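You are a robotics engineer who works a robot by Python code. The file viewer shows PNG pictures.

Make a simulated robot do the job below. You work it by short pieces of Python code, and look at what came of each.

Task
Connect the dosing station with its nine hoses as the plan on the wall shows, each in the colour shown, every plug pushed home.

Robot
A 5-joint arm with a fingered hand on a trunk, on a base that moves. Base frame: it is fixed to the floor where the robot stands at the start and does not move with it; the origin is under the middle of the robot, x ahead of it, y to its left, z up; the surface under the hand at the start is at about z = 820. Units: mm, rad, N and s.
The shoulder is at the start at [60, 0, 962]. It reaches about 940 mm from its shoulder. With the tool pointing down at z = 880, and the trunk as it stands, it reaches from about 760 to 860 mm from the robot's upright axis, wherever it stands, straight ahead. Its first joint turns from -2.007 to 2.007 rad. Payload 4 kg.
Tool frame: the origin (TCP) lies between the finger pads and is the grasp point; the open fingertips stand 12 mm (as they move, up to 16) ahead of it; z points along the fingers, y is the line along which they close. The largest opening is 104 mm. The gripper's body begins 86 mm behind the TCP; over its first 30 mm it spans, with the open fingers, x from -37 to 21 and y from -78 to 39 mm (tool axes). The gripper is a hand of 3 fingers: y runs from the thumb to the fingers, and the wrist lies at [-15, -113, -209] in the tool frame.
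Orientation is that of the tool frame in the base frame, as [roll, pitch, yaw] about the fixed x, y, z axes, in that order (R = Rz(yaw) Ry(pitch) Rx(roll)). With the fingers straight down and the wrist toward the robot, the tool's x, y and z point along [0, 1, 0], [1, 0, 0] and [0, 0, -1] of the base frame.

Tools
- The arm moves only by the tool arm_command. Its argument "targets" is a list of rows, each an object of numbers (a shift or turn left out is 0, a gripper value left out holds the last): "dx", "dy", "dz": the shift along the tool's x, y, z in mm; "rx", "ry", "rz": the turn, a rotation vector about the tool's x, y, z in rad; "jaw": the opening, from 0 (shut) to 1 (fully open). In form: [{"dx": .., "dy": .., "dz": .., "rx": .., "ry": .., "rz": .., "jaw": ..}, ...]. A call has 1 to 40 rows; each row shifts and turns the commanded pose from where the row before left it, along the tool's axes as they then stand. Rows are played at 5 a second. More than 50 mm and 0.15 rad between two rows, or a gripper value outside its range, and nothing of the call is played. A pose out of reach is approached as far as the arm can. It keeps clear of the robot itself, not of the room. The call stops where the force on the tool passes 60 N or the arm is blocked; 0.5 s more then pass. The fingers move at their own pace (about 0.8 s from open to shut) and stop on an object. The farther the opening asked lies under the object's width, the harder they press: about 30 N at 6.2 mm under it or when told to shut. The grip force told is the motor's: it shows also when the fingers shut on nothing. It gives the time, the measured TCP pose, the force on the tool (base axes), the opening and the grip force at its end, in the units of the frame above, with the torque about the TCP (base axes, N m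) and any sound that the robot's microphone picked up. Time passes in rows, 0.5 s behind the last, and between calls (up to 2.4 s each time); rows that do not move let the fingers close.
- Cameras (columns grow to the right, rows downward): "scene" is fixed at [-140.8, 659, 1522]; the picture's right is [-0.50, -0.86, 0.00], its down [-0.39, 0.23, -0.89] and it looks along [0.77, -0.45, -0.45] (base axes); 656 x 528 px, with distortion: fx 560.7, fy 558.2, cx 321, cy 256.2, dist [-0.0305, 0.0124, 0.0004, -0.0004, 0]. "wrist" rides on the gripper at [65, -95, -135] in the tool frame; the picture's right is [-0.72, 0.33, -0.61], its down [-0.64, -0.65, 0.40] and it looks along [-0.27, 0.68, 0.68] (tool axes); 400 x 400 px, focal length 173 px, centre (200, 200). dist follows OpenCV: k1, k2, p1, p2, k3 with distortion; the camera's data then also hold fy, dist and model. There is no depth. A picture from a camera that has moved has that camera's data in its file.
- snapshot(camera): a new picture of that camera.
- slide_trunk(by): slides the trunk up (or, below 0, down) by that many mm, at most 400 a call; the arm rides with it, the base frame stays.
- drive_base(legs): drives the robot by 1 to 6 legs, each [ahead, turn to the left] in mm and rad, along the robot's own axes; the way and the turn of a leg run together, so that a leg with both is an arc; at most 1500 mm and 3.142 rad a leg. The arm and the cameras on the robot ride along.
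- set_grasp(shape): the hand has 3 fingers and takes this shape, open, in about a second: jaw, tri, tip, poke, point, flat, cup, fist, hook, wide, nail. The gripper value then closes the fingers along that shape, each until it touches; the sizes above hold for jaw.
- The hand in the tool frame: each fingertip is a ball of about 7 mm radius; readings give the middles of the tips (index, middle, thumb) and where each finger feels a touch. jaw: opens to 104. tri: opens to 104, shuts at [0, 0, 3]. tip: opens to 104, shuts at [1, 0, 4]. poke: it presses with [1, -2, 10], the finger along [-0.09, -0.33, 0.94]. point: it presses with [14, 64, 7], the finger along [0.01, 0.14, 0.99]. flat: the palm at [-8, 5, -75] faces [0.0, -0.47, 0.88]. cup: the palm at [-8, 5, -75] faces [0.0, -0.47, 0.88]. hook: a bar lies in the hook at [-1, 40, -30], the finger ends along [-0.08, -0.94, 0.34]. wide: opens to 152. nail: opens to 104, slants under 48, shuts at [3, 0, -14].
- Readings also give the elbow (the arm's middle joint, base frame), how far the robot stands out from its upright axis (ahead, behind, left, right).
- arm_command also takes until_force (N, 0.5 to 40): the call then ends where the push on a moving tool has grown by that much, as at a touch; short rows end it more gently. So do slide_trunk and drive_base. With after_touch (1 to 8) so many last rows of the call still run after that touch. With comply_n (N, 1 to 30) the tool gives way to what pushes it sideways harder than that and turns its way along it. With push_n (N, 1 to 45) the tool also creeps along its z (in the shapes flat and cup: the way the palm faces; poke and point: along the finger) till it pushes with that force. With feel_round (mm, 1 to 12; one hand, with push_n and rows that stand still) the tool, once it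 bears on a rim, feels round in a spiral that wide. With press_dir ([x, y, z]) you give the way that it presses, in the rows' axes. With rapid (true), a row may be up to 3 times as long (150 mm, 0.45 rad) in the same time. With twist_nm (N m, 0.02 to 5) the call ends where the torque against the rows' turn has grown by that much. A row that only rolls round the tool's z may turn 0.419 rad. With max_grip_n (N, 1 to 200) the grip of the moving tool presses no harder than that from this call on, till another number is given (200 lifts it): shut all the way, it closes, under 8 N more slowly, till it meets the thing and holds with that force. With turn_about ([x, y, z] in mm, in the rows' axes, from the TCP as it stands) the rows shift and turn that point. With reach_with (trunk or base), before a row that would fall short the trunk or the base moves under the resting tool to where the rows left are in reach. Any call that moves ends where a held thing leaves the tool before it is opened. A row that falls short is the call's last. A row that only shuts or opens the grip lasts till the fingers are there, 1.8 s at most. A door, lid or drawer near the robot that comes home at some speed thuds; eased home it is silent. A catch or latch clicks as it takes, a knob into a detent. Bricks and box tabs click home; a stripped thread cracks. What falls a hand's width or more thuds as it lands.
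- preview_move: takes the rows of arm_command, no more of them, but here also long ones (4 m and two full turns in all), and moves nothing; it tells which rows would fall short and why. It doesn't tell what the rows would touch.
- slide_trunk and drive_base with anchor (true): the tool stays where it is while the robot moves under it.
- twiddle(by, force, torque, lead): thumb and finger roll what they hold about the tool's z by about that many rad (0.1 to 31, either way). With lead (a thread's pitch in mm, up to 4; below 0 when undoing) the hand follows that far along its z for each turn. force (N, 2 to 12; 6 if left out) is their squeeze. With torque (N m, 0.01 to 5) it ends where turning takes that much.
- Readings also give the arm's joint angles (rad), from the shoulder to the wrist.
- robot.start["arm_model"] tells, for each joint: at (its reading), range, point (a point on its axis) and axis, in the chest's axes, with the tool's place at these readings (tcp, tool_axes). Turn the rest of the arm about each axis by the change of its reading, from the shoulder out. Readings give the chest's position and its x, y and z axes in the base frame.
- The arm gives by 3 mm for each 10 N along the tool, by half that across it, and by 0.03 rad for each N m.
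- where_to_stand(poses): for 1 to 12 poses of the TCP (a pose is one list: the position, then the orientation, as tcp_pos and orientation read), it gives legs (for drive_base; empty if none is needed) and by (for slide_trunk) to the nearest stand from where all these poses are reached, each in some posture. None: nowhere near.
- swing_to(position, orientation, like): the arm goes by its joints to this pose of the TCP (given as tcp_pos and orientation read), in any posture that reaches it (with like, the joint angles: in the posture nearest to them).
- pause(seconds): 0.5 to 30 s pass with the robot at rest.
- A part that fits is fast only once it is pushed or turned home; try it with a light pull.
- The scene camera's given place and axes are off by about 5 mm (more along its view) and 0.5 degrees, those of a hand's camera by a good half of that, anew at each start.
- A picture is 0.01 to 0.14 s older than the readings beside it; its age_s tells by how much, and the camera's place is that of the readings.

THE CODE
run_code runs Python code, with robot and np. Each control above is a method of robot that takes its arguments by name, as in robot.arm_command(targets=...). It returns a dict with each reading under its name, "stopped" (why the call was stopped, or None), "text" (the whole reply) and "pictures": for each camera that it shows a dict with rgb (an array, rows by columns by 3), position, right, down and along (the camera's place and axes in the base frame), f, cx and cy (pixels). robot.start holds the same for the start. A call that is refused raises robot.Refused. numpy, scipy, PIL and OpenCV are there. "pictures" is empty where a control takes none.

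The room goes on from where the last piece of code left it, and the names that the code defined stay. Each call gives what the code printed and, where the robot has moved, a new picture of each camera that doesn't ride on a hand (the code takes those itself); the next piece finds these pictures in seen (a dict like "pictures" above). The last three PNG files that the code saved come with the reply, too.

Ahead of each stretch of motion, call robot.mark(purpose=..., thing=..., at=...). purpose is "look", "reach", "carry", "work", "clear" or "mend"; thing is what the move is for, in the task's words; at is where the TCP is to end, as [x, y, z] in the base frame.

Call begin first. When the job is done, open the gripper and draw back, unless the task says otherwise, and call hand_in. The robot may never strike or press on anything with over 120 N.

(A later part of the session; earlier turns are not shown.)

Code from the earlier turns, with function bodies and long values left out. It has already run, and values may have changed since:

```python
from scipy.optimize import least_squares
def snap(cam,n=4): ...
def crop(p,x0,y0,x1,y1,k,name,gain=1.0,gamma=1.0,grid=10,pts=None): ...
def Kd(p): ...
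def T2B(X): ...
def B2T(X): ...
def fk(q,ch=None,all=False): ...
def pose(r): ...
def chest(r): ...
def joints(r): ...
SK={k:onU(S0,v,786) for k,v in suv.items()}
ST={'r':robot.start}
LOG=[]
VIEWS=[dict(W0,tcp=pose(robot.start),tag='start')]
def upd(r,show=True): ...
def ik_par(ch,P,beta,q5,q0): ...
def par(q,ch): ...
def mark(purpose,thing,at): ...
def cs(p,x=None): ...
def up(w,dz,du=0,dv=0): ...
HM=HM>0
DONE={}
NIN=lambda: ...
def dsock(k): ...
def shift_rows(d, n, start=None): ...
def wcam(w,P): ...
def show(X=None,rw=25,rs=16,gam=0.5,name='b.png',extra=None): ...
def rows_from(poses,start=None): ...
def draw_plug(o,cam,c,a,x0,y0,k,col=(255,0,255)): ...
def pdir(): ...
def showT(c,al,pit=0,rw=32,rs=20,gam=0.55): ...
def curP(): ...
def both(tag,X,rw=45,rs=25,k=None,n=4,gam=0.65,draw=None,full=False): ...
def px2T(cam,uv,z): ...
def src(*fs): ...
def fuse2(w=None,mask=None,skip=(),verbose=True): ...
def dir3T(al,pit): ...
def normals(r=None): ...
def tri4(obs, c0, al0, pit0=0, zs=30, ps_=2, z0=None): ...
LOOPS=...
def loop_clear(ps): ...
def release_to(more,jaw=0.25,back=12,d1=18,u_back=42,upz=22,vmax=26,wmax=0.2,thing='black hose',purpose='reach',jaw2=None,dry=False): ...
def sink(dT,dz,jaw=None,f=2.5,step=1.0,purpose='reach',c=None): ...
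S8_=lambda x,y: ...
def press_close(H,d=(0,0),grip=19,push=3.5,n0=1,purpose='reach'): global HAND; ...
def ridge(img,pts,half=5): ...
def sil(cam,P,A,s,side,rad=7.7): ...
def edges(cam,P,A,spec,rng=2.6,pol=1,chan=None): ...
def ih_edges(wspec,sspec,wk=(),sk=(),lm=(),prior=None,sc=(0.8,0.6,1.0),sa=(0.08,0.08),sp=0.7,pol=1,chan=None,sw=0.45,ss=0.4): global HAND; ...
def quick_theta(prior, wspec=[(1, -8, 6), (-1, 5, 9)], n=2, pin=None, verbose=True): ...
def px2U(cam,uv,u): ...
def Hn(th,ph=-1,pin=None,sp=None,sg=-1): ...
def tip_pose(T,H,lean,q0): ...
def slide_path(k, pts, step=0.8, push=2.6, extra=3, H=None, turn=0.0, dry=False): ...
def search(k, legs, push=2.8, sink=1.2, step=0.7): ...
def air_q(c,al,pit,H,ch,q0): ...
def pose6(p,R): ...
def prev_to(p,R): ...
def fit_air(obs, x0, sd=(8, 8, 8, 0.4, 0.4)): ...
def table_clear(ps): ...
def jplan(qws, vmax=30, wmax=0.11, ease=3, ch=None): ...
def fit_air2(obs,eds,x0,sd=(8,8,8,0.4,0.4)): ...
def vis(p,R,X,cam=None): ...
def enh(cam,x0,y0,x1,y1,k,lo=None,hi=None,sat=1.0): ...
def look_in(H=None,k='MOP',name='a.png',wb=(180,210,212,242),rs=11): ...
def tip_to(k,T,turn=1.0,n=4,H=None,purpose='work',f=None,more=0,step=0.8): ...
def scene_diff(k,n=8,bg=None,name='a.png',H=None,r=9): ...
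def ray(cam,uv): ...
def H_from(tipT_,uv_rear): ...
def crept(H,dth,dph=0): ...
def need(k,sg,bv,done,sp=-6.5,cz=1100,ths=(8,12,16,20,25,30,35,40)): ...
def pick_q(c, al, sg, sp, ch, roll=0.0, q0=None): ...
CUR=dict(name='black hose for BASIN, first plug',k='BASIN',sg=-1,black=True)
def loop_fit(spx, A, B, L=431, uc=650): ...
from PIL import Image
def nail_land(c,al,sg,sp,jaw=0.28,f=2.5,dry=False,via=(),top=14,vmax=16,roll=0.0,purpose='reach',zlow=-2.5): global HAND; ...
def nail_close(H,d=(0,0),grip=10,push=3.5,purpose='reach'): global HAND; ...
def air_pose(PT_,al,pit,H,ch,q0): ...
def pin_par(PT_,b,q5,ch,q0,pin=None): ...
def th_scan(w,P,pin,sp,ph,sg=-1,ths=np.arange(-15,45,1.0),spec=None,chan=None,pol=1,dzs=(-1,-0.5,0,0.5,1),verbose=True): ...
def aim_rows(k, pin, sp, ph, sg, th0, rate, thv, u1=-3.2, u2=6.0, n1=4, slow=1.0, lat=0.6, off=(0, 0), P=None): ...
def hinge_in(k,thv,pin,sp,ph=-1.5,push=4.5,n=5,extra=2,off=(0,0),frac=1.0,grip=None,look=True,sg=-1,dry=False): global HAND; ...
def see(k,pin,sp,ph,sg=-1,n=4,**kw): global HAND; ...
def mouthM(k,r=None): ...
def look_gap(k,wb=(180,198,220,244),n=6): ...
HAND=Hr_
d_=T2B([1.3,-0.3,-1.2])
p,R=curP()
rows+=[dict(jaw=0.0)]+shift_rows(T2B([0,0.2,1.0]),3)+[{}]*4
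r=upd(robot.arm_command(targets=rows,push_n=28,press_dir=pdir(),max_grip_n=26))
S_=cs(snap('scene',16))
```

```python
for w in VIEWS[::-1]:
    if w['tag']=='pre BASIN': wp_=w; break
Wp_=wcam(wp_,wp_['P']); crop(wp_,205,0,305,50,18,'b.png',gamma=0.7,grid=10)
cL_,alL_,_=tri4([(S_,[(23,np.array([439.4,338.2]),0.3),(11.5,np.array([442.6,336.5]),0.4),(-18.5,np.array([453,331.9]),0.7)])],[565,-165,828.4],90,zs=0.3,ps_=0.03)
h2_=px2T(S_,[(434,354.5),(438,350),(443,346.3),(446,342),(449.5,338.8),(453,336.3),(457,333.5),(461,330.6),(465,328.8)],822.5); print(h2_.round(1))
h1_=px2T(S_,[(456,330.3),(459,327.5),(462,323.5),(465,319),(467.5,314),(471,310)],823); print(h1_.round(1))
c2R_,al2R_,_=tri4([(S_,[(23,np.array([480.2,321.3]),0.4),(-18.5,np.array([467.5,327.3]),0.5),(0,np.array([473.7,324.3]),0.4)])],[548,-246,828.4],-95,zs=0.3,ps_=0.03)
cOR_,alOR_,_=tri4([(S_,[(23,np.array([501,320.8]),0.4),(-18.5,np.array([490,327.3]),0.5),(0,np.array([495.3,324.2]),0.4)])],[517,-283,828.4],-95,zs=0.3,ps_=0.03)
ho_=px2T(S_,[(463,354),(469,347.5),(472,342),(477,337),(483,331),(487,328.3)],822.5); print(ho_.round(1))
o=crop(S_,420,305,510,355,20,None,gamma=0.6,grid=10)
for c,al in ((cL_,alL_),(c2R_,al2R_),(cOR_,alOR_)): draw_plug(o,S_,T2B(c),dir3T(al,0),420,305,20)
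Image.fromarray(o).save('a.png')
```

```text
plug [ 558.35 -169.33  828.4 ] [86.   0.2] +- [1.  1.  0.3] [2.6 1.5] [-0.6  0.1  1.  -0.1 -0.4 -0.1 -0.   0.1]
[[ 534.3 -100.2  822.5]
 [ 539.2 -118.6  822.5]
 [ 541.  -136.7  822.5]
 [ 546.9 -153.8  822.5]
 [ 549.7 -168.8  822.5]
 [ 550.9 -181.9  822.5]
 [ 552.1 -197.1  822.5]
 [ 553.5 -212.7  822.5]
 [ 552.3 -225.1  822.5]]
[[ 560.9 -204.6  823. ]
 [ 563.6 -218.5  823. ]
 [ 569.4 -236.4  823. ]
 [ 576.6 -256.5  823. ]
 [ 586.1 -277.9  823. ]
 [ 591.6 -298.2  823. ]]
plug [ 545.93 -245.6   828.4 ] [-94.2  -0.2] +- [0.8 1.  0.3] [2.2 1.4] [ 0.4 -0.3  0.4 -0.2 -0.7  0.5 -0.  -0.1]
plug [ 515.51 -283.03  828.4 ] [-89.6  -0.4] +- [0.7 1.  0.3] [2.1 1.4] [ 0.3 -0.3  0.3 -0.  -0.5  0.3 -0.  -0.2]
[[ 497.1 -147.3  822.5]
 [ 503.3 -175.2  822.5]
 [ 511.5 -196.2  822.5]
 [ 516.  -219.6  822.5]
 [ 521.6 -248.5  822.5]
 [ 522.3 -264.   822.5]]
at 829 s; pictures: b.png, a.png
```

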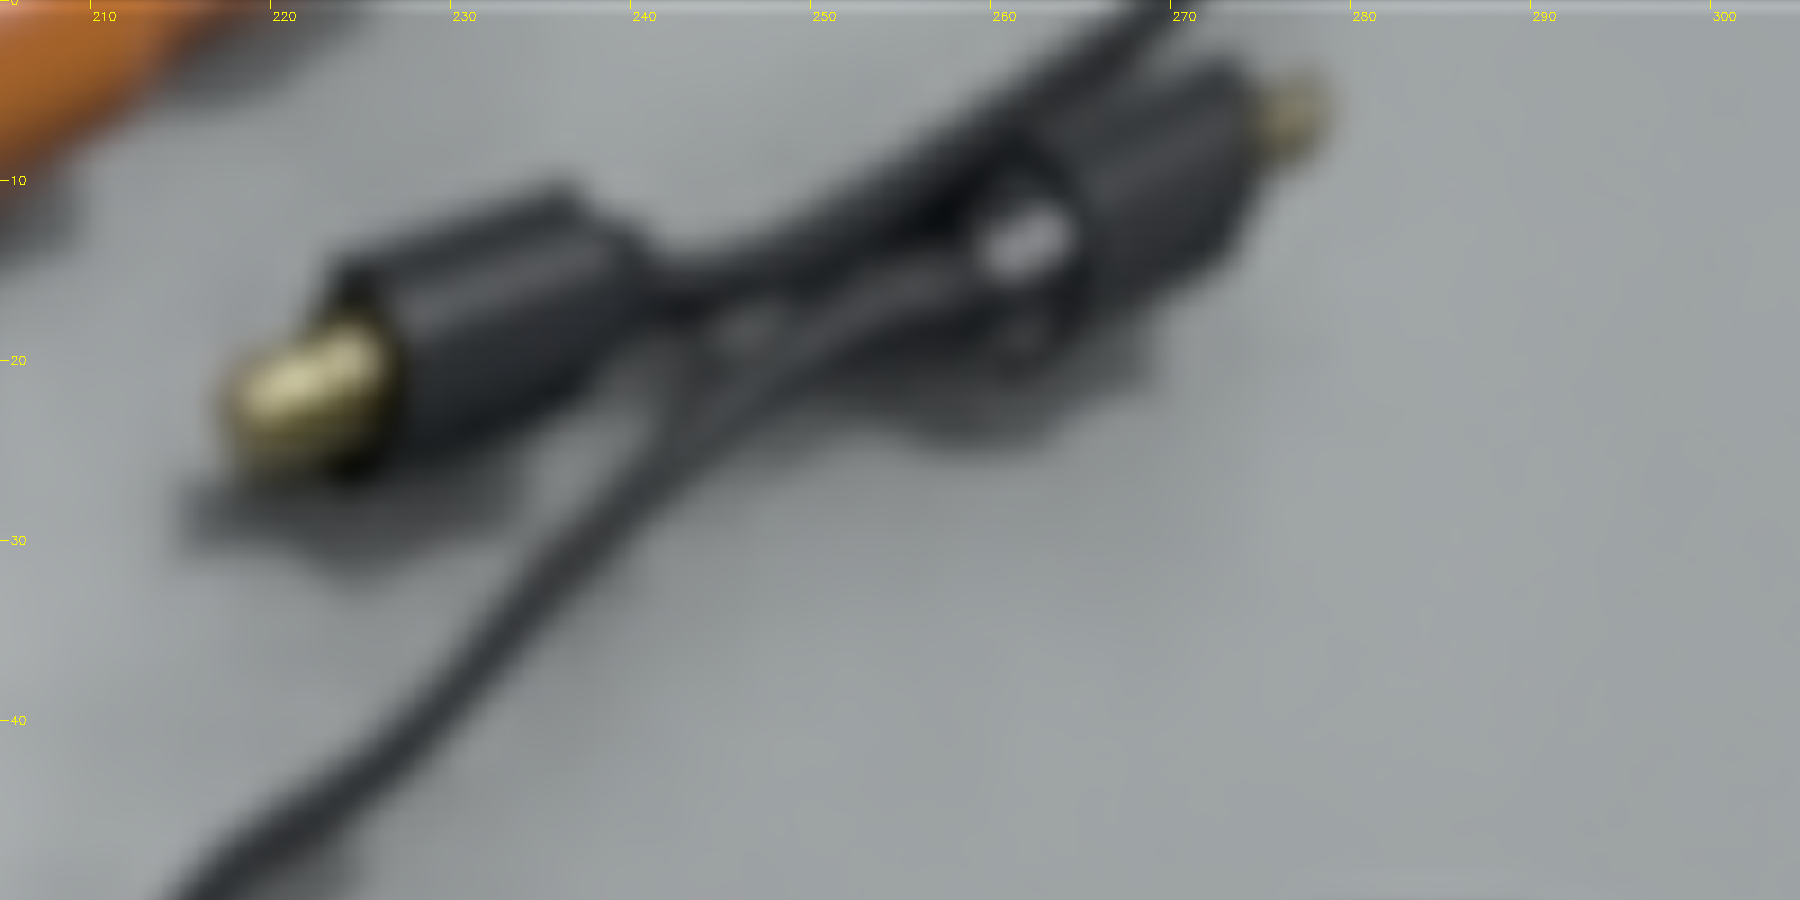

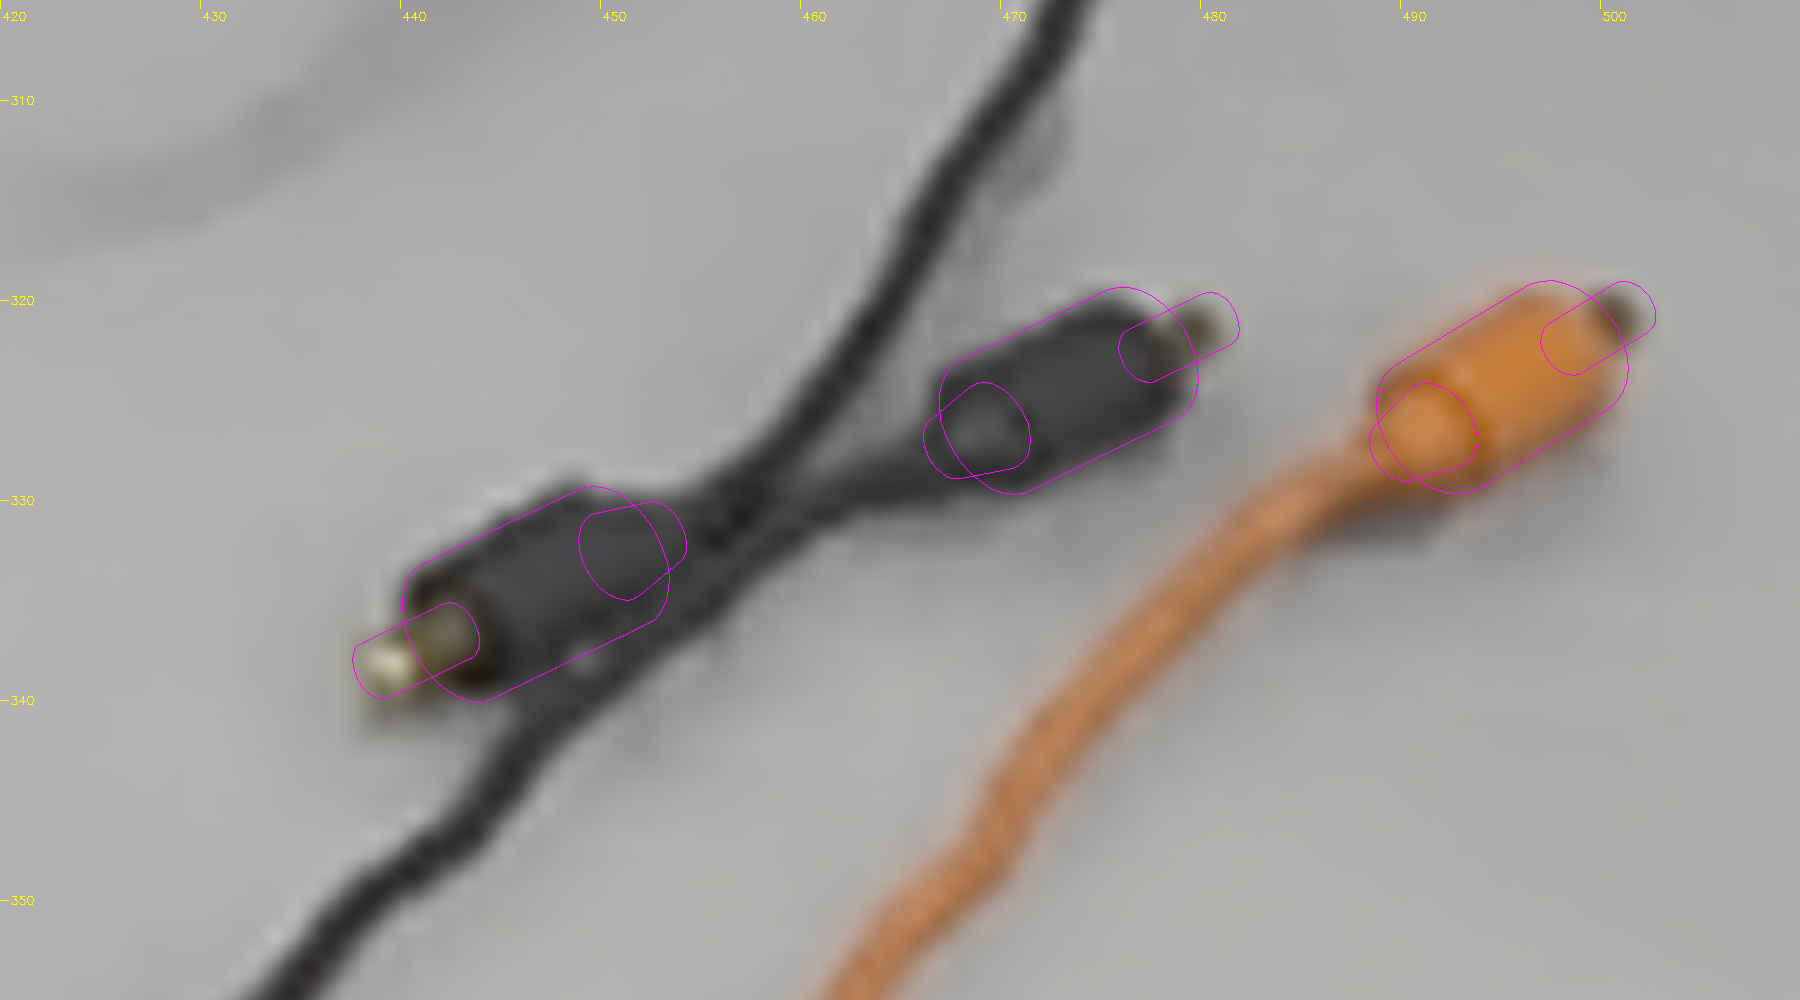

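```python
crop(S_,440,185,540,335,10,'a.png',gamma=0.8,grid=10)
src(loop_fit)
ch=chest(ST['r'])
for al_ in (90,87,84):
    q_,H_=pick_q(cL_,al_,+1,-6.5,ch); p_,R_=fk(q_,ch); print(al_,q_.round(2),B2T(p_),np.degrees(np.arcsin(H_['a'][2])).round(1),loop_clear([(p_,R_)]))
need('B',+1,-373,DONE,cz=1239,ths=(0,4,8,12,16,20,25,30))
```

```text
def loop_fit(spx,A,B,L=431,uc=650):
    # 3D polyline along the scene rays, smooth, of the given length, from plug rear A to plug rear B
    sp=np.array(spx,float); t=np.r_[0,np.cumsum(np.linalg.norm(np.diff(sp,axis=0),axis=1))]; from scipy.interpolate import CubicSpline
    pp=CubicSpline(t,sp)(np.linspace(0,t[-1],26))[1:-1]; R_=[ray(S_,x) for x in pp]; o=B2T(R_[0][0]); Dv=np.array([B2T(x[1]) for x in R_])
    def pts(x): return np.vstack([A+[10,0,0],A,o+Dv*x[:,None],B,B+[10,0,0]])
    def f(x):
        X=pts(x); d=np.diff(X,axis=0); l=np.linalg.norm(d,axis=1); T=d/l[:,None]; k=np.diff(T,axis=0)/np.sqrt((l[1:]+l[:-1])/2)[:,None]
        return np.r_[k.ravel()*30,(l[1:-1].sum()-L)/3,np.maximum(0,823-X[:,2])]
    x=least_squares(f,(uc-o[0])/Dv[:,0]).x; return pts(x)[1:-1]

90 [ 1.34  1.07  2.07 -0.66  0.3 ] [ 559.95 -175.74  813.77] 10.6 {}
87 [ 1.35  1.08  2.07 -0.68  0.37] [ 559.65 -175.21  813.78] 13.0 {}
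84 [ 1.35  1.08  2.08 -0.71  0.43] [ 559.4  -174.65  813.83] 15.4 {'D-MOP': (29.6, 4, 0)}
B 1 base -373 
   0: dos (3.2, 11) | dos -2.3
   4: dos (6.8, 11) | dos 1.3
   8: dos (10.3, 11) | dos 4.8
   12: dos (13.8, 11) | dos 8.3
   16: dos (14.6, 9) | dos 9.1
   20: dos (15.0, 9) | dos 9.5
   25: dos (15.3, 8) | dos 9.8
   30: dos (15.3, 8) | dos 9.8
at 829 s; pictures: a.png
```

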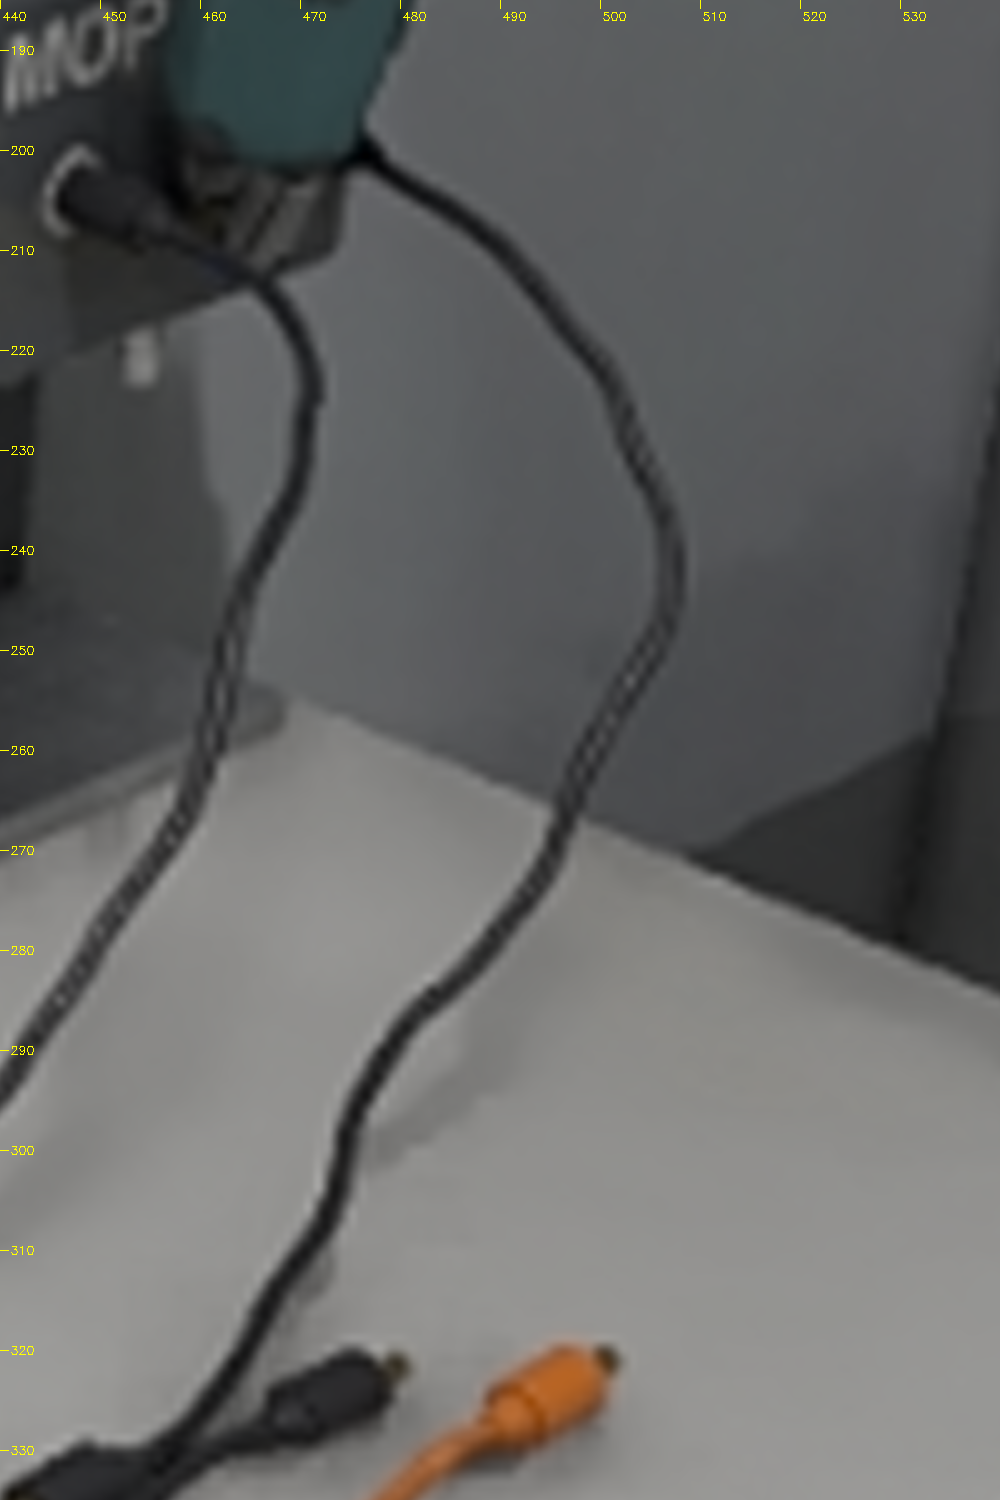

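```python
def loop_fit2(spx,A,B,dA,dB,L=431,uc=650,S=None):
    S=S or S_; sp=np.array(spx,float); t=np.r_[0,np.cumsum(np.linalg.norm(np.diff(sp,axis=0),axis=1))]; from scipy.interpolate import CubicSpline
    pp=CubicSpline(t,sp)(np.linspace(0,t[-1],30))[1:-1]; Rr=[ray(S,x) for x in pp]; o=B2T(Rr[0][0]); Dv=np.array([B2T(x[1]) for x in Rr]); A=np.array(A,float); B=np.array(B,float)
    def pts(x): return np.vstack([A+10*np.array(dA),A,o+Dv*x[:,None],B,B+10*np.array(dB)])
    def f(x):
        X=pts(x); d=np.diff(X,axis=0); l=np.linalg.norm(d,axis=1); T=d/l[:,None]; k=np.diff(T,axis=0)/np.sqrt((l[1:]+l[:-1])/2)[:,None]
        return np.r_[k.ravel()*30,(l[1:-1].sum()-L)/3,np.maximum(0,823-X[:,2])]
    x0=np.linspace(np.linalg.norm(A-o),np.linalg.norm(B-o),30)[1:-1]; return pts(least_squares(f,x0).x)[1:-1]
LB_=loop_fit2([(477,200.5),(489,208.5),(500,222),(507.5,240),(504,251),(496,268),(490,279),(480,289),(474.5,300),(471,310),(465,319),(459,327.5),(453,332)],SK['BASIN']+[-30,0,0],cL_+[-1.3,-18.5,0],[1,0,0],[0,1,0]); print(LB_[::2].round(0).astype(int).tolist()); LOOPS['B-BASIN']=LB_
qP_,HP_=pick_q(cL_,86,+1,-6.5,ch); gP_=par(qP_,ch); g0=par(joints(ST['r']),ch); print(g0[3:],gP_[3:])
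wA=np.r_[T2B([668,-420,1062]),2.75,-1.55]; wB=np.r_[T2B([590,-270,1005]),2.55,-0.4]; hov=up(gP_,42,0,-3)
release_to([wA,wB,hov],jaw=0.3,back=13,d1=16,u_back=36,upz=20,vmax=34,wmax=0.16,thing='black hose for BASIN, second plug',dry=True)
```

```text
[[735, -477, 1010], [702, -473, 1005], [674, -466, 995], [645, -456, 982], [618, -443, 969], [601, -422, 953], [593, -397, 937], [587, -374, 921], [581, -351, 905], [579, -326, 891], [580, -301, 880], [573, -278, 865], [565, -256, 850], [561, -231, 839], [556, -204, 829]]
[ 2.84 -2.17] [2.46 0.39]
{} {'D-MOP': (28.9, 4, 0)} 23 0.14 [ 559.56 -178.03  855.79]
at 829 s; pictures: scene
```

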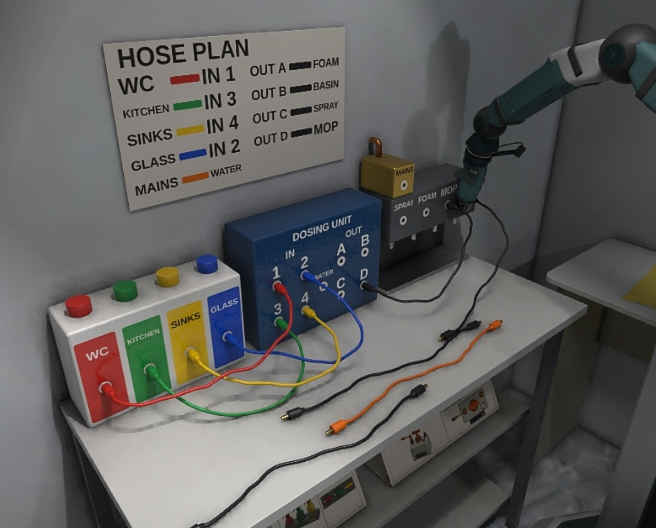

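```python
CUR.clear(); CUR.update(name='black hose for BASIN, second plug',k='B',sg=+1)
r=release_to([wA,wB,hov],jaw=0.3,back=13,d1=16,u_back=36,upz=20,vmax=34,wmax=0.16,thing=CUR['name'])
both('hover',T2B(cL_),n=8,full=True); fuse2(mask=HM); showT(cL_,alL_,rw=28,rs=16)
```

```text
{} {'D-MOP': (28.9, 4, 0)} 23 0.14 [ 559.56 -178.03  855.79]
t 834.2 stop None tcpT [ 559.27 -178.56  852.7 ] F_T [ 0.18  0.48 -0.3 ] Tq [ 0.01  0.01 -0.02] w 31.9 gf 0.1 tips [[2.5, 22.7, -13.9], [-9.6, -4.6, -47.2], [2.1, -24.3, -15.6]] q [ 1.35  0.95  2.16 -0.66  0.39] base [ 103.78 -376.1 ] 90.7 cz 1239.4 {"joints allow a turn about the tool's z of": [0.0, 0.0]}
  err [-0.29 -0.54 -3.09]
fuse ['WATER', 'B', 'C', 'SPRAY', 'FOAM', '3', '4', 'D'] shift [ 1.19 -0.17  0.12] res/sg [ 0.2 -0.7  0.5 -0.8  0.4  0.3  0.4  0.2 -1.2 -0.4  0.1  0.2 -0.3  0.9 -0.2  0.8] vs reading [ 1.26 -0.19  0.09] [('3', [1.2, -0.4], 8.9), ('4', [0.7, 0.0], 10.4), ('D', [0.4, -0.0], 6.3)]
at 834 s; pictures: scene, a.png, b.png
```

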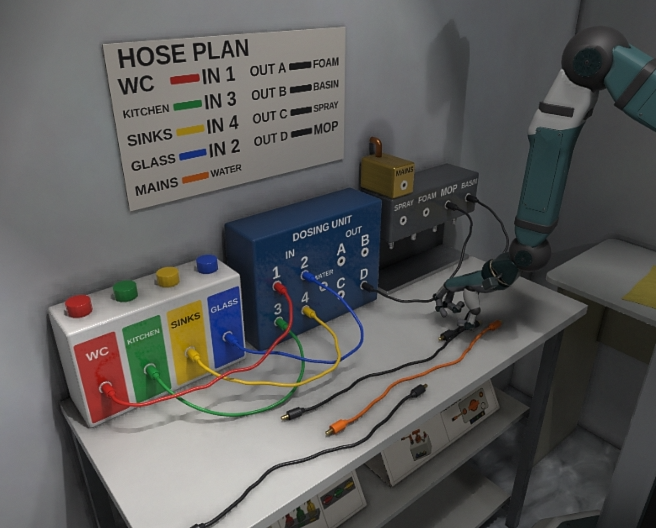

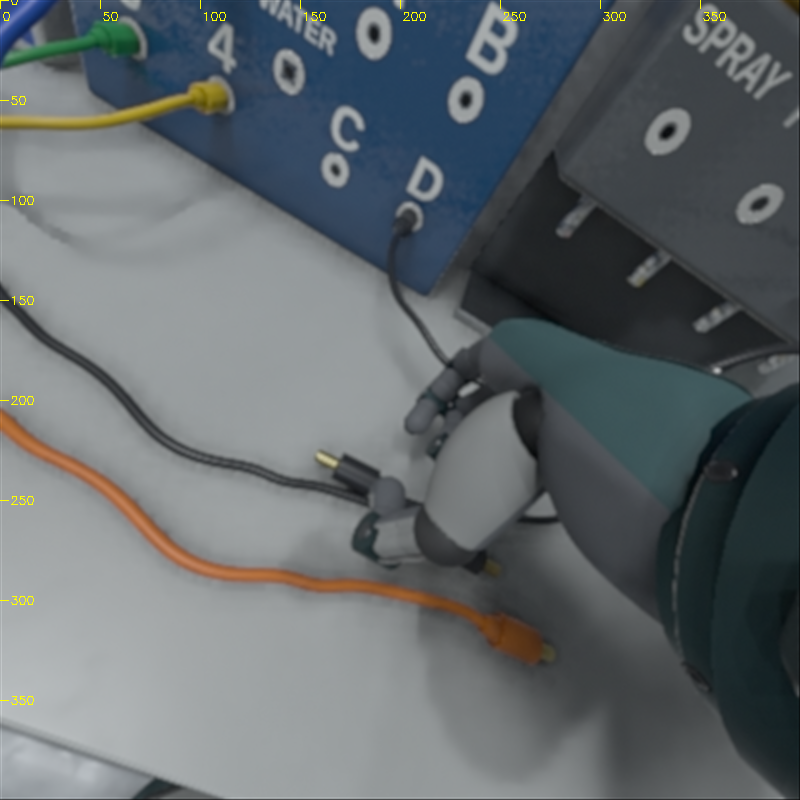

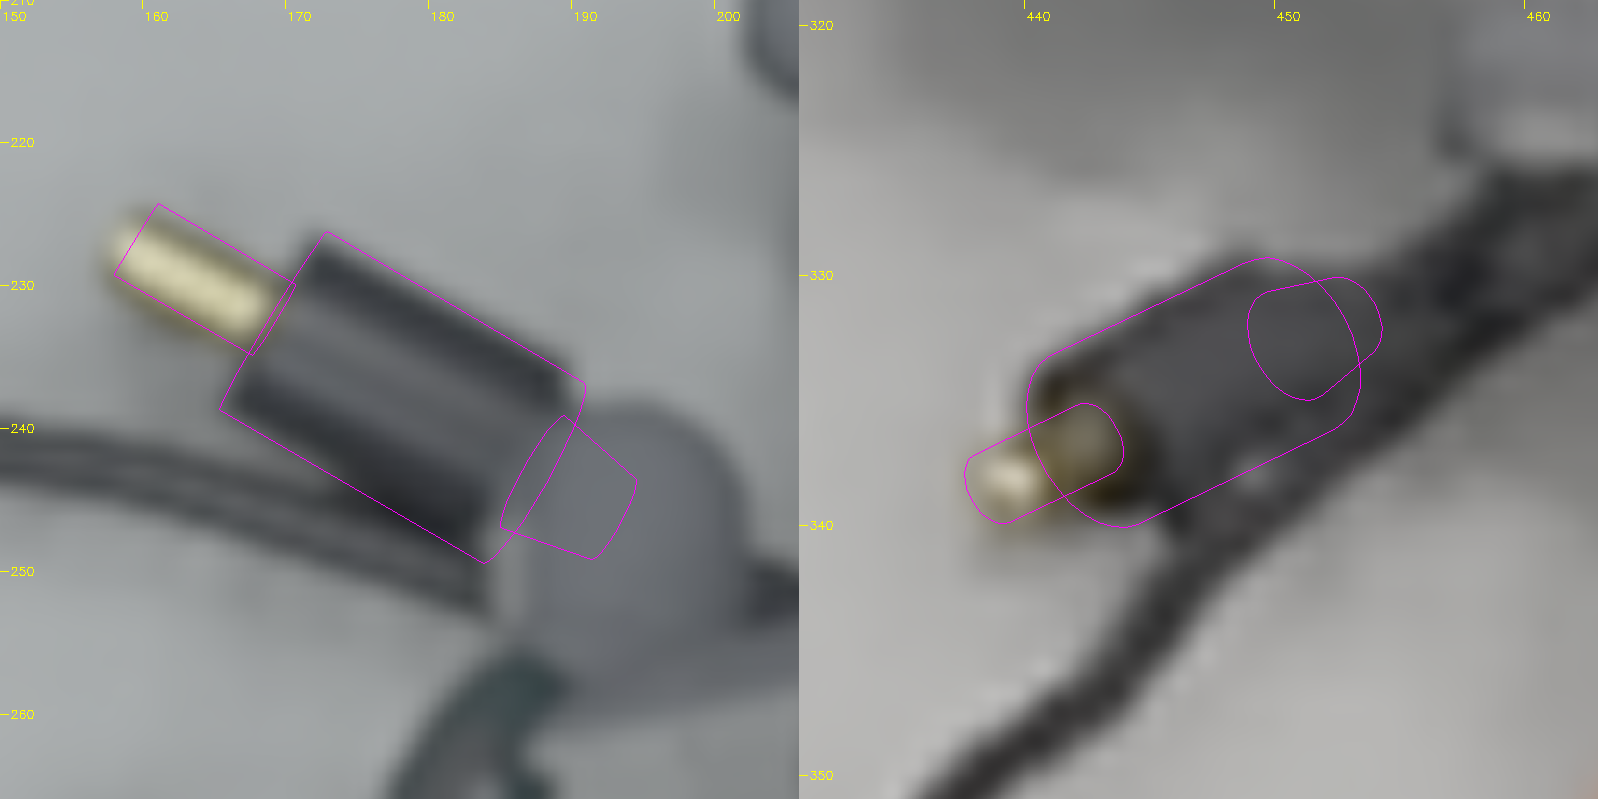

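```python
cL_=np.array([558.0,-168.7,828.4])
H0_=nail_land(cL_,85,+1,-6.3,jaw=0.3,vmax=12); showT(cL_,86.5,rw=30,rs=18)
```

```text
[ 1.35  1.07  2.09 -0.71  0.41] 11 theta 14.8 {} {'B-BASIN': (2.9, 1, 10)} every row is in reach
t 837.5 stop None tcpT [ 556.64 -173.3   814.4 ] F_T [-0.59  0.09  0.5 ] Tq [0.03 0.01 0.01] w 31.9 gf 0.0 tips [[2.5, 22.7, -13.9], [-9.6, -4.6, -47.2], [2.1, -24.3, -15.6]] q [ 1.35  1.07  2.09 -0.72  0.41] base [ 103.78 -376.1 ] 90.7 cz 1239.4 {'touch': [[-2.3, 17.8, -7.4], None, None], "joints allow a turn about the tool's z of": [0.0, 0.0]}
fuse ['C', 'SPRAY', 'D'] shift [ 0.56 -0.56 -0.23] res/sg [ 0.9 -0.  -0.3 -0.2  0.1  0.6] vs reading [ 0.89 -0.68 -0.72] [('D', [0.9, 0.4], 6.0)]
plug in tool [  8.83   0.02 -12.91] want [  8.69  -1.6  -12.79] tips T [[ 580.07 -176.94  827.75]
 [ 551.2  -194.69  856.95]
 [ 533.17 -173.84  829.32]]
at 838 s; pictures: scene, b.png
```

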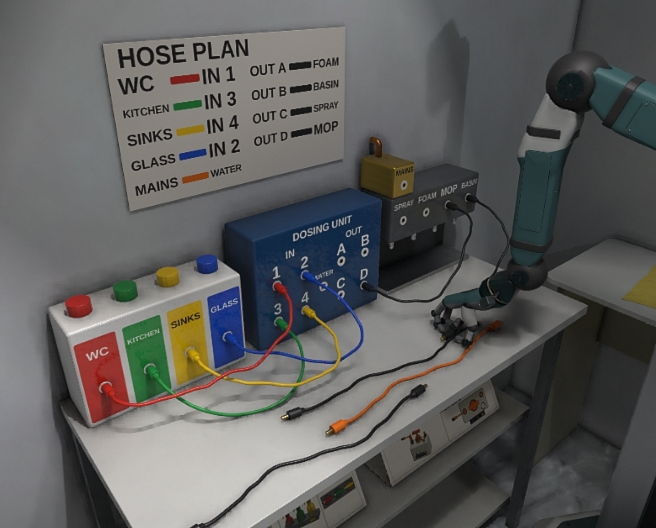

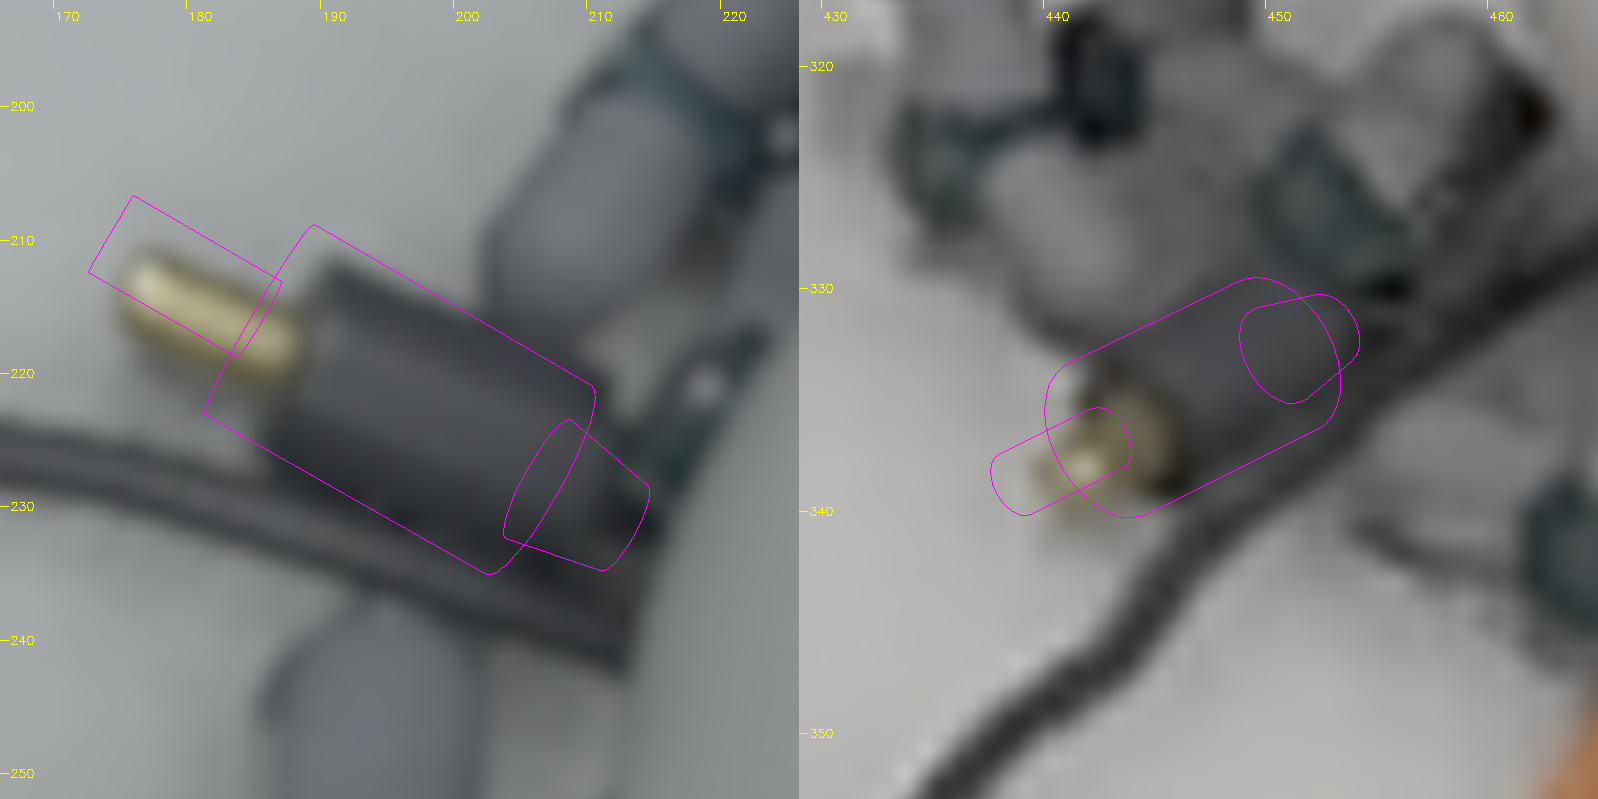

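```python
W_=wcam(ST['W'],curP()); S_=cs(ST['S'])
c_,al_,_=tri4([(W_,[(23,np.array([176.2,213.6]),0.4),(11,np.array([188.7,219.6]),0.4),(-11,np.array([207.5,228.3]),0.8)]),(S_,[(23,np.array([441.8,338.2]),0.5)])],cL_,90,zs=0.5,ps_=0.05)
print(px2T(W_,[(170,226.5),(180,228.5),(190,231.8),(200,235.5),(210,239)],822.5).round(1)); showT(c_,al_,rw=30,rs=18)
for L in LOG:
    if L.get('shape')=='nail' and L.get('touch') and L['width']>12.5:
        print(L['t'],L['width'],[None if t is None else (np.array(t)-np.array(f)).round(1).tolist() for t,f in zip(L['touch'],L['fingertips'])],B2T(L['tcp_pos'])[2])
```

```text
plug [ 556.76 -171.23  828.64] [93.2  1.9] +- [0.6 0.3 0.5] [2.1 2.1] [ 1.7  1.  -1.7 -0.9  0.2  0.3 -0.6  0.6  0.5  0.6]
[[ 544.1 -147.9  822.5]
 [ 546.9 -157.4  822.5]
 [ 548.6 -167.7  822.5]
 [ 549.8 -178.4  822.5]
 [ 551.4 -189.5  822.5]]
638.0 29.9 [[4.3, -2.8, 7.2], None, None] 812.7
681.0 14.2 [[-1.4, -3.9, 2.0], None, [3.8, 6.4, 0.4]] 817.3
686.1 19.9 [[2.3, -3.0, 7.3], None, [2.9, 6.9, -0.1]] 816.8
823.4 19.0 [[0.2, -6.2, -0.8], None, None] 1003.7
837.5 31.9 [[-4.8, -4.9, 6.5], None, None] 814.4
at 838 s; pictures: b.png
```

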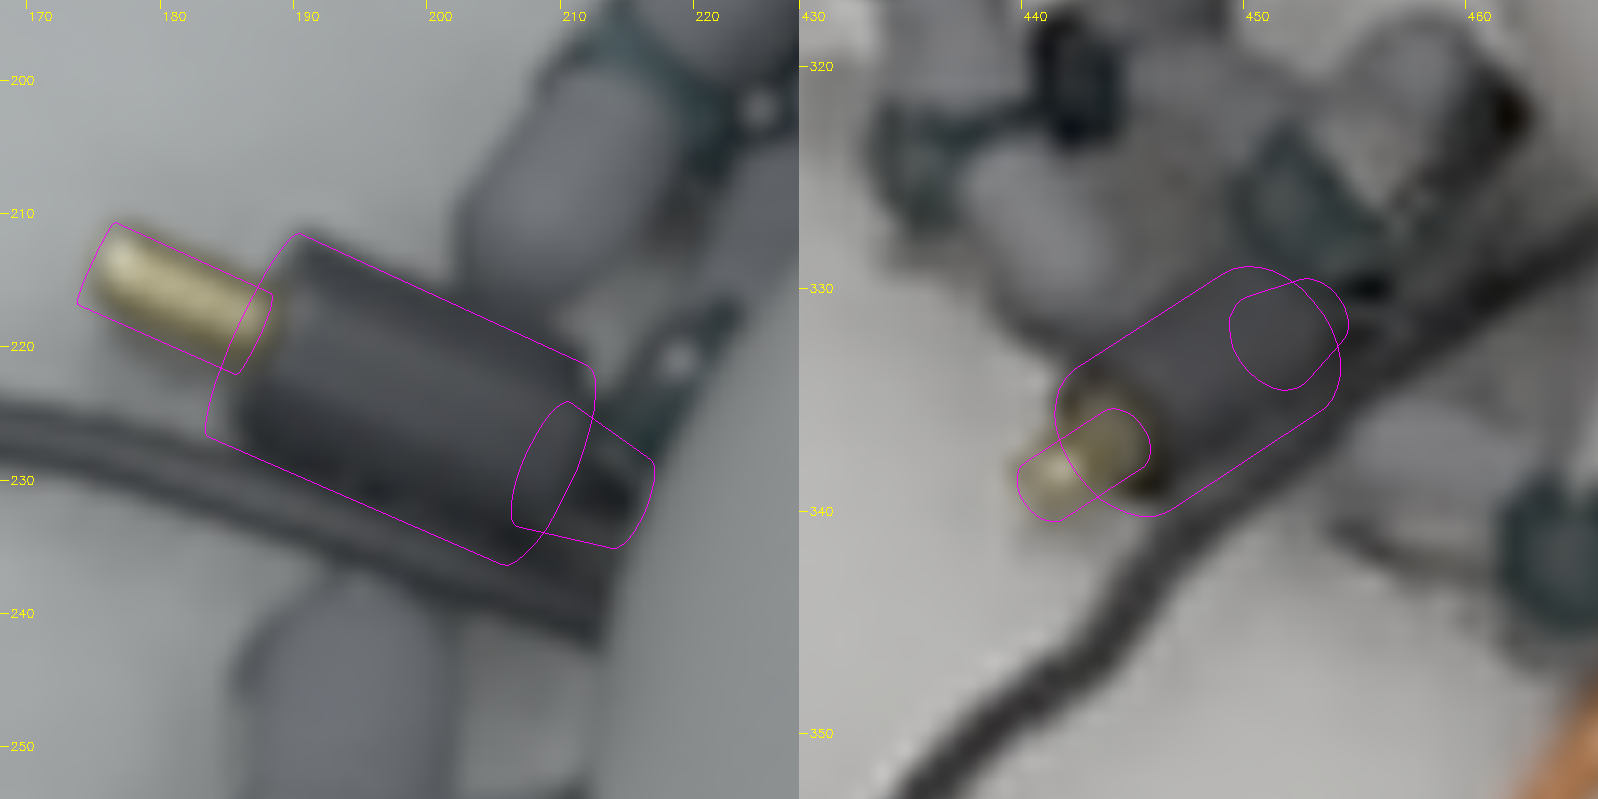

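```python
ch=chest(ST['r']); q=joints(ST['r']); g=par(q,ch); st=fk(q,ch); ps=[]
for du,dv,dz in [(0,-0.5,2.8),(0.8,-1.2,5.0),(4,-2,5.3),(8.5,-2.6,5.3),(13,-3,5.3),(17.5,-3,5.0),(20.5,-3,3.8),(21.5,-3,2.0),(21.5,-3,0.6),(21.5,-3,-0.4)]:
    ps.append(fk(ik_par(ch,up(g,dz,du,dv)[:3],g[3],g[4],q)[0],ch))
rows=rows_from(ps,start=st); rows[1]['jaw']=0.22; print(loop_clear(ps))
mark('work','slide the BASIN hose\'s free plug clear of the neighbouring hose',ps[-1][0]); r=upd(robot.arm_command(targets=rows,until_force=4.0)); normals()
c_=np.array([573,-171,828.4]); both('down',T2B(c_),n=8); fuse2(mask=HM); showT(c_,86,rw=34,rs=20); p,R=curP(); print(B2T(p+np.array(r['fingertips'])@R.T))
```

```text
{'D-MOP': (12.3, 4, 9), 'B-BASIN': (2.8, 8, 4)}
t 839.8 stop stopped in row 9: the force on the tool changed by as much as was asked; the commanded pose now lies on the row's line, as far along as the tool got tcpT [ 577.29 -177.81  818.  ] F_T [-0.56 -1.03  3.2 ] Tq [ 0.01  0.06 -0.03] w 23.2 gf 0.0 tips [[2.2, 18.8, -14.0], [-9.6, -4.6, -47.2], [1.7, -20.5, -15.1]] q [ 1.36  1.07  2.05 -0.66  0.41] base [ 103.78 -376.1 ] 90.7 cz 1239.4 {"joints allow a turn about the tool's z of": [0.0, 0.0], 'stopped in row 9': "the force on the tool changed by as much as was asked; the commanded pose now lies on the row's line, as far along as the tool got"}
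normals [None, None, None]
fuse ['C', 'SPRAY', 'D'] shift [ 0.95 -0.16  0.2 ] res/sg [ 0.7 -0.6 -0.4 -0.   0.1  0.3] vs reading [1.12 0.58 0.41] [('D', [0.4, -0.4], 5.8)]
[[ 596.99 -180.5   832.5 ]
 [ 571.75 -197.87  861.67]
 [ 557.81 -177.33  833.47]]
at 840 s; pictures: scene, b.png
```

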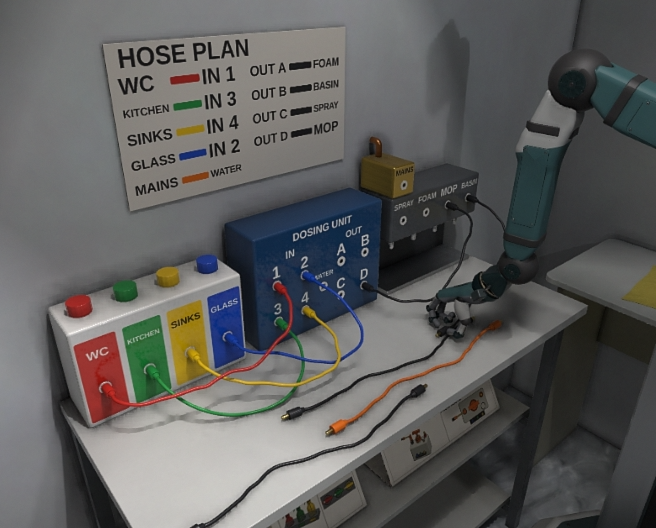

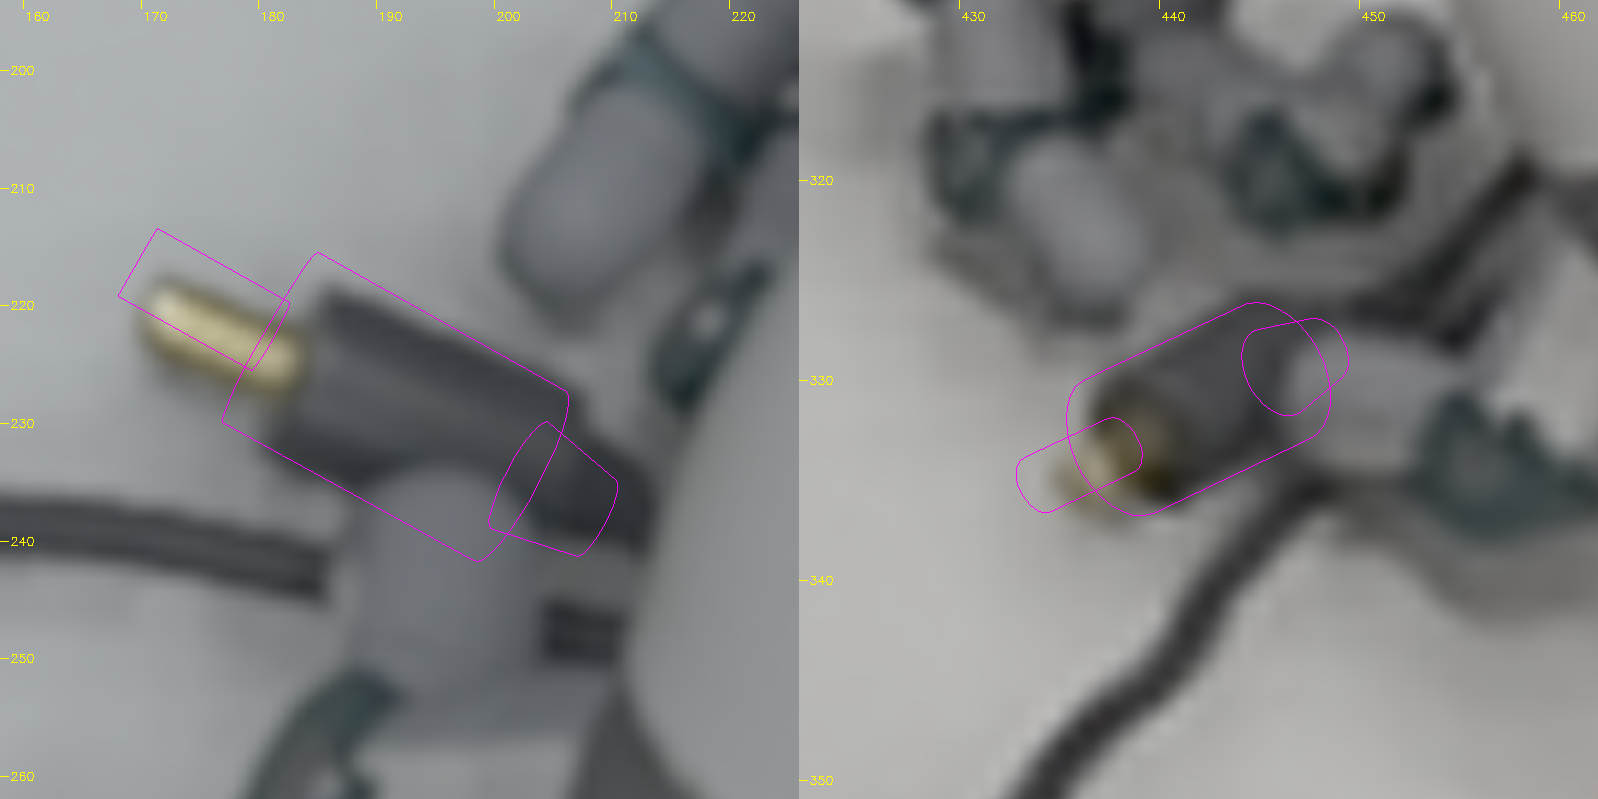

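```python
W_=wcam(ST['W'],curP()); print(px2T(W_,[(160,238.3),(172,239.5),(184,242.3),(207,248)],822.5).round(1))
ch=chest(ST['r']); q=joints(ST['r']); g=par(q,ch); st=fk(q,ch); ps=[]
for du,dv,dz in [(-0.5,0,2.8),(0,-0.5,3.6),(3.5,-1.3,3.6),(7.5,-2,3.4),(10.5,-2.3,2.2),(11.5,-2.3,0.3),(11.5,-2.3,-1.3),(11.5,-2.3,-2.5),(11.5,-2.3,-3.5)]:
    ps.append(fk(ik_par(ch,up(g,dz,du,dv)[:3],g[3],g[4],q)[0],ch))
rows=rows_from(ps,start=st); print(loop_clear(ps))
mark('work','slide the BASIN hose\'s free plug clear of the neighbouring hose',ps[-1][0]); r=upd(robot.arm_command(targets=rows,until_force=4.0)); normals()
c_=np.array([583,-174,828.4]); both('down',T2B(c_),n=8); fuse2(mask=HM); showT(c_,86,rw=34,rs=20); p,R=curP(); print(B2T(p+np.array(r['fingertips'])@R.T))
```

```text
[[ 552.8 -147.4  822.5]
 [ 556.7 -158.   822.5]
 [ 559.2 -169.6  822.5]
 [ 564.1 -193.5  822.5]]
{'D-MOP': (3.9, 4, 8), 'B-BASIN': (2.0, 9, 8)}
t 842.3 stop stopped in row 9: the force on the tool changed by as much as was asked; the commanded pose now lies on the row's line, as far along as the tool got tcpT [ 589.02 -179.83  816.8 ] F_T [-0.81 -1.29  2.2 ] Tq [ 0.08  0.03 -0.01] w 22.9 gf 0.2 tips [[2.2, 18.8, -14.0], [-9.6, -4.6, -47.2], [1.7, -18.8, -15.9]] q [ 1.37  1.08  2.01 -0.63  0.41] base [ 103.78 -376.1 ] 90.7 cz 1239.4 {"joints allow a turn about the tool's z of": [0.0, 0.0], 'stopped in row 9': "the force on the tool changed by as much as was asked; the commanded pose now lies on the row's line, as far along as the tool got"}
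normals [None, None, None]
fuse ['C', 'SPRAY', 'D'] shift [ 0.36 -0.3  -0.35] res/sg [ 0.5 -0.1 -0.2 -0.1 -0.1  0.5] vs reading [ 0.99  0.5  -0.46] [('D', [0.5, 0.6], 5.7)]
[[ 608.57 -182.81  830.42]
 [ 583.16 -199.9   859.6 ]
 [ 571.09 -179.61  832.18]]
at 842 s; pictures: scene, b.png
```

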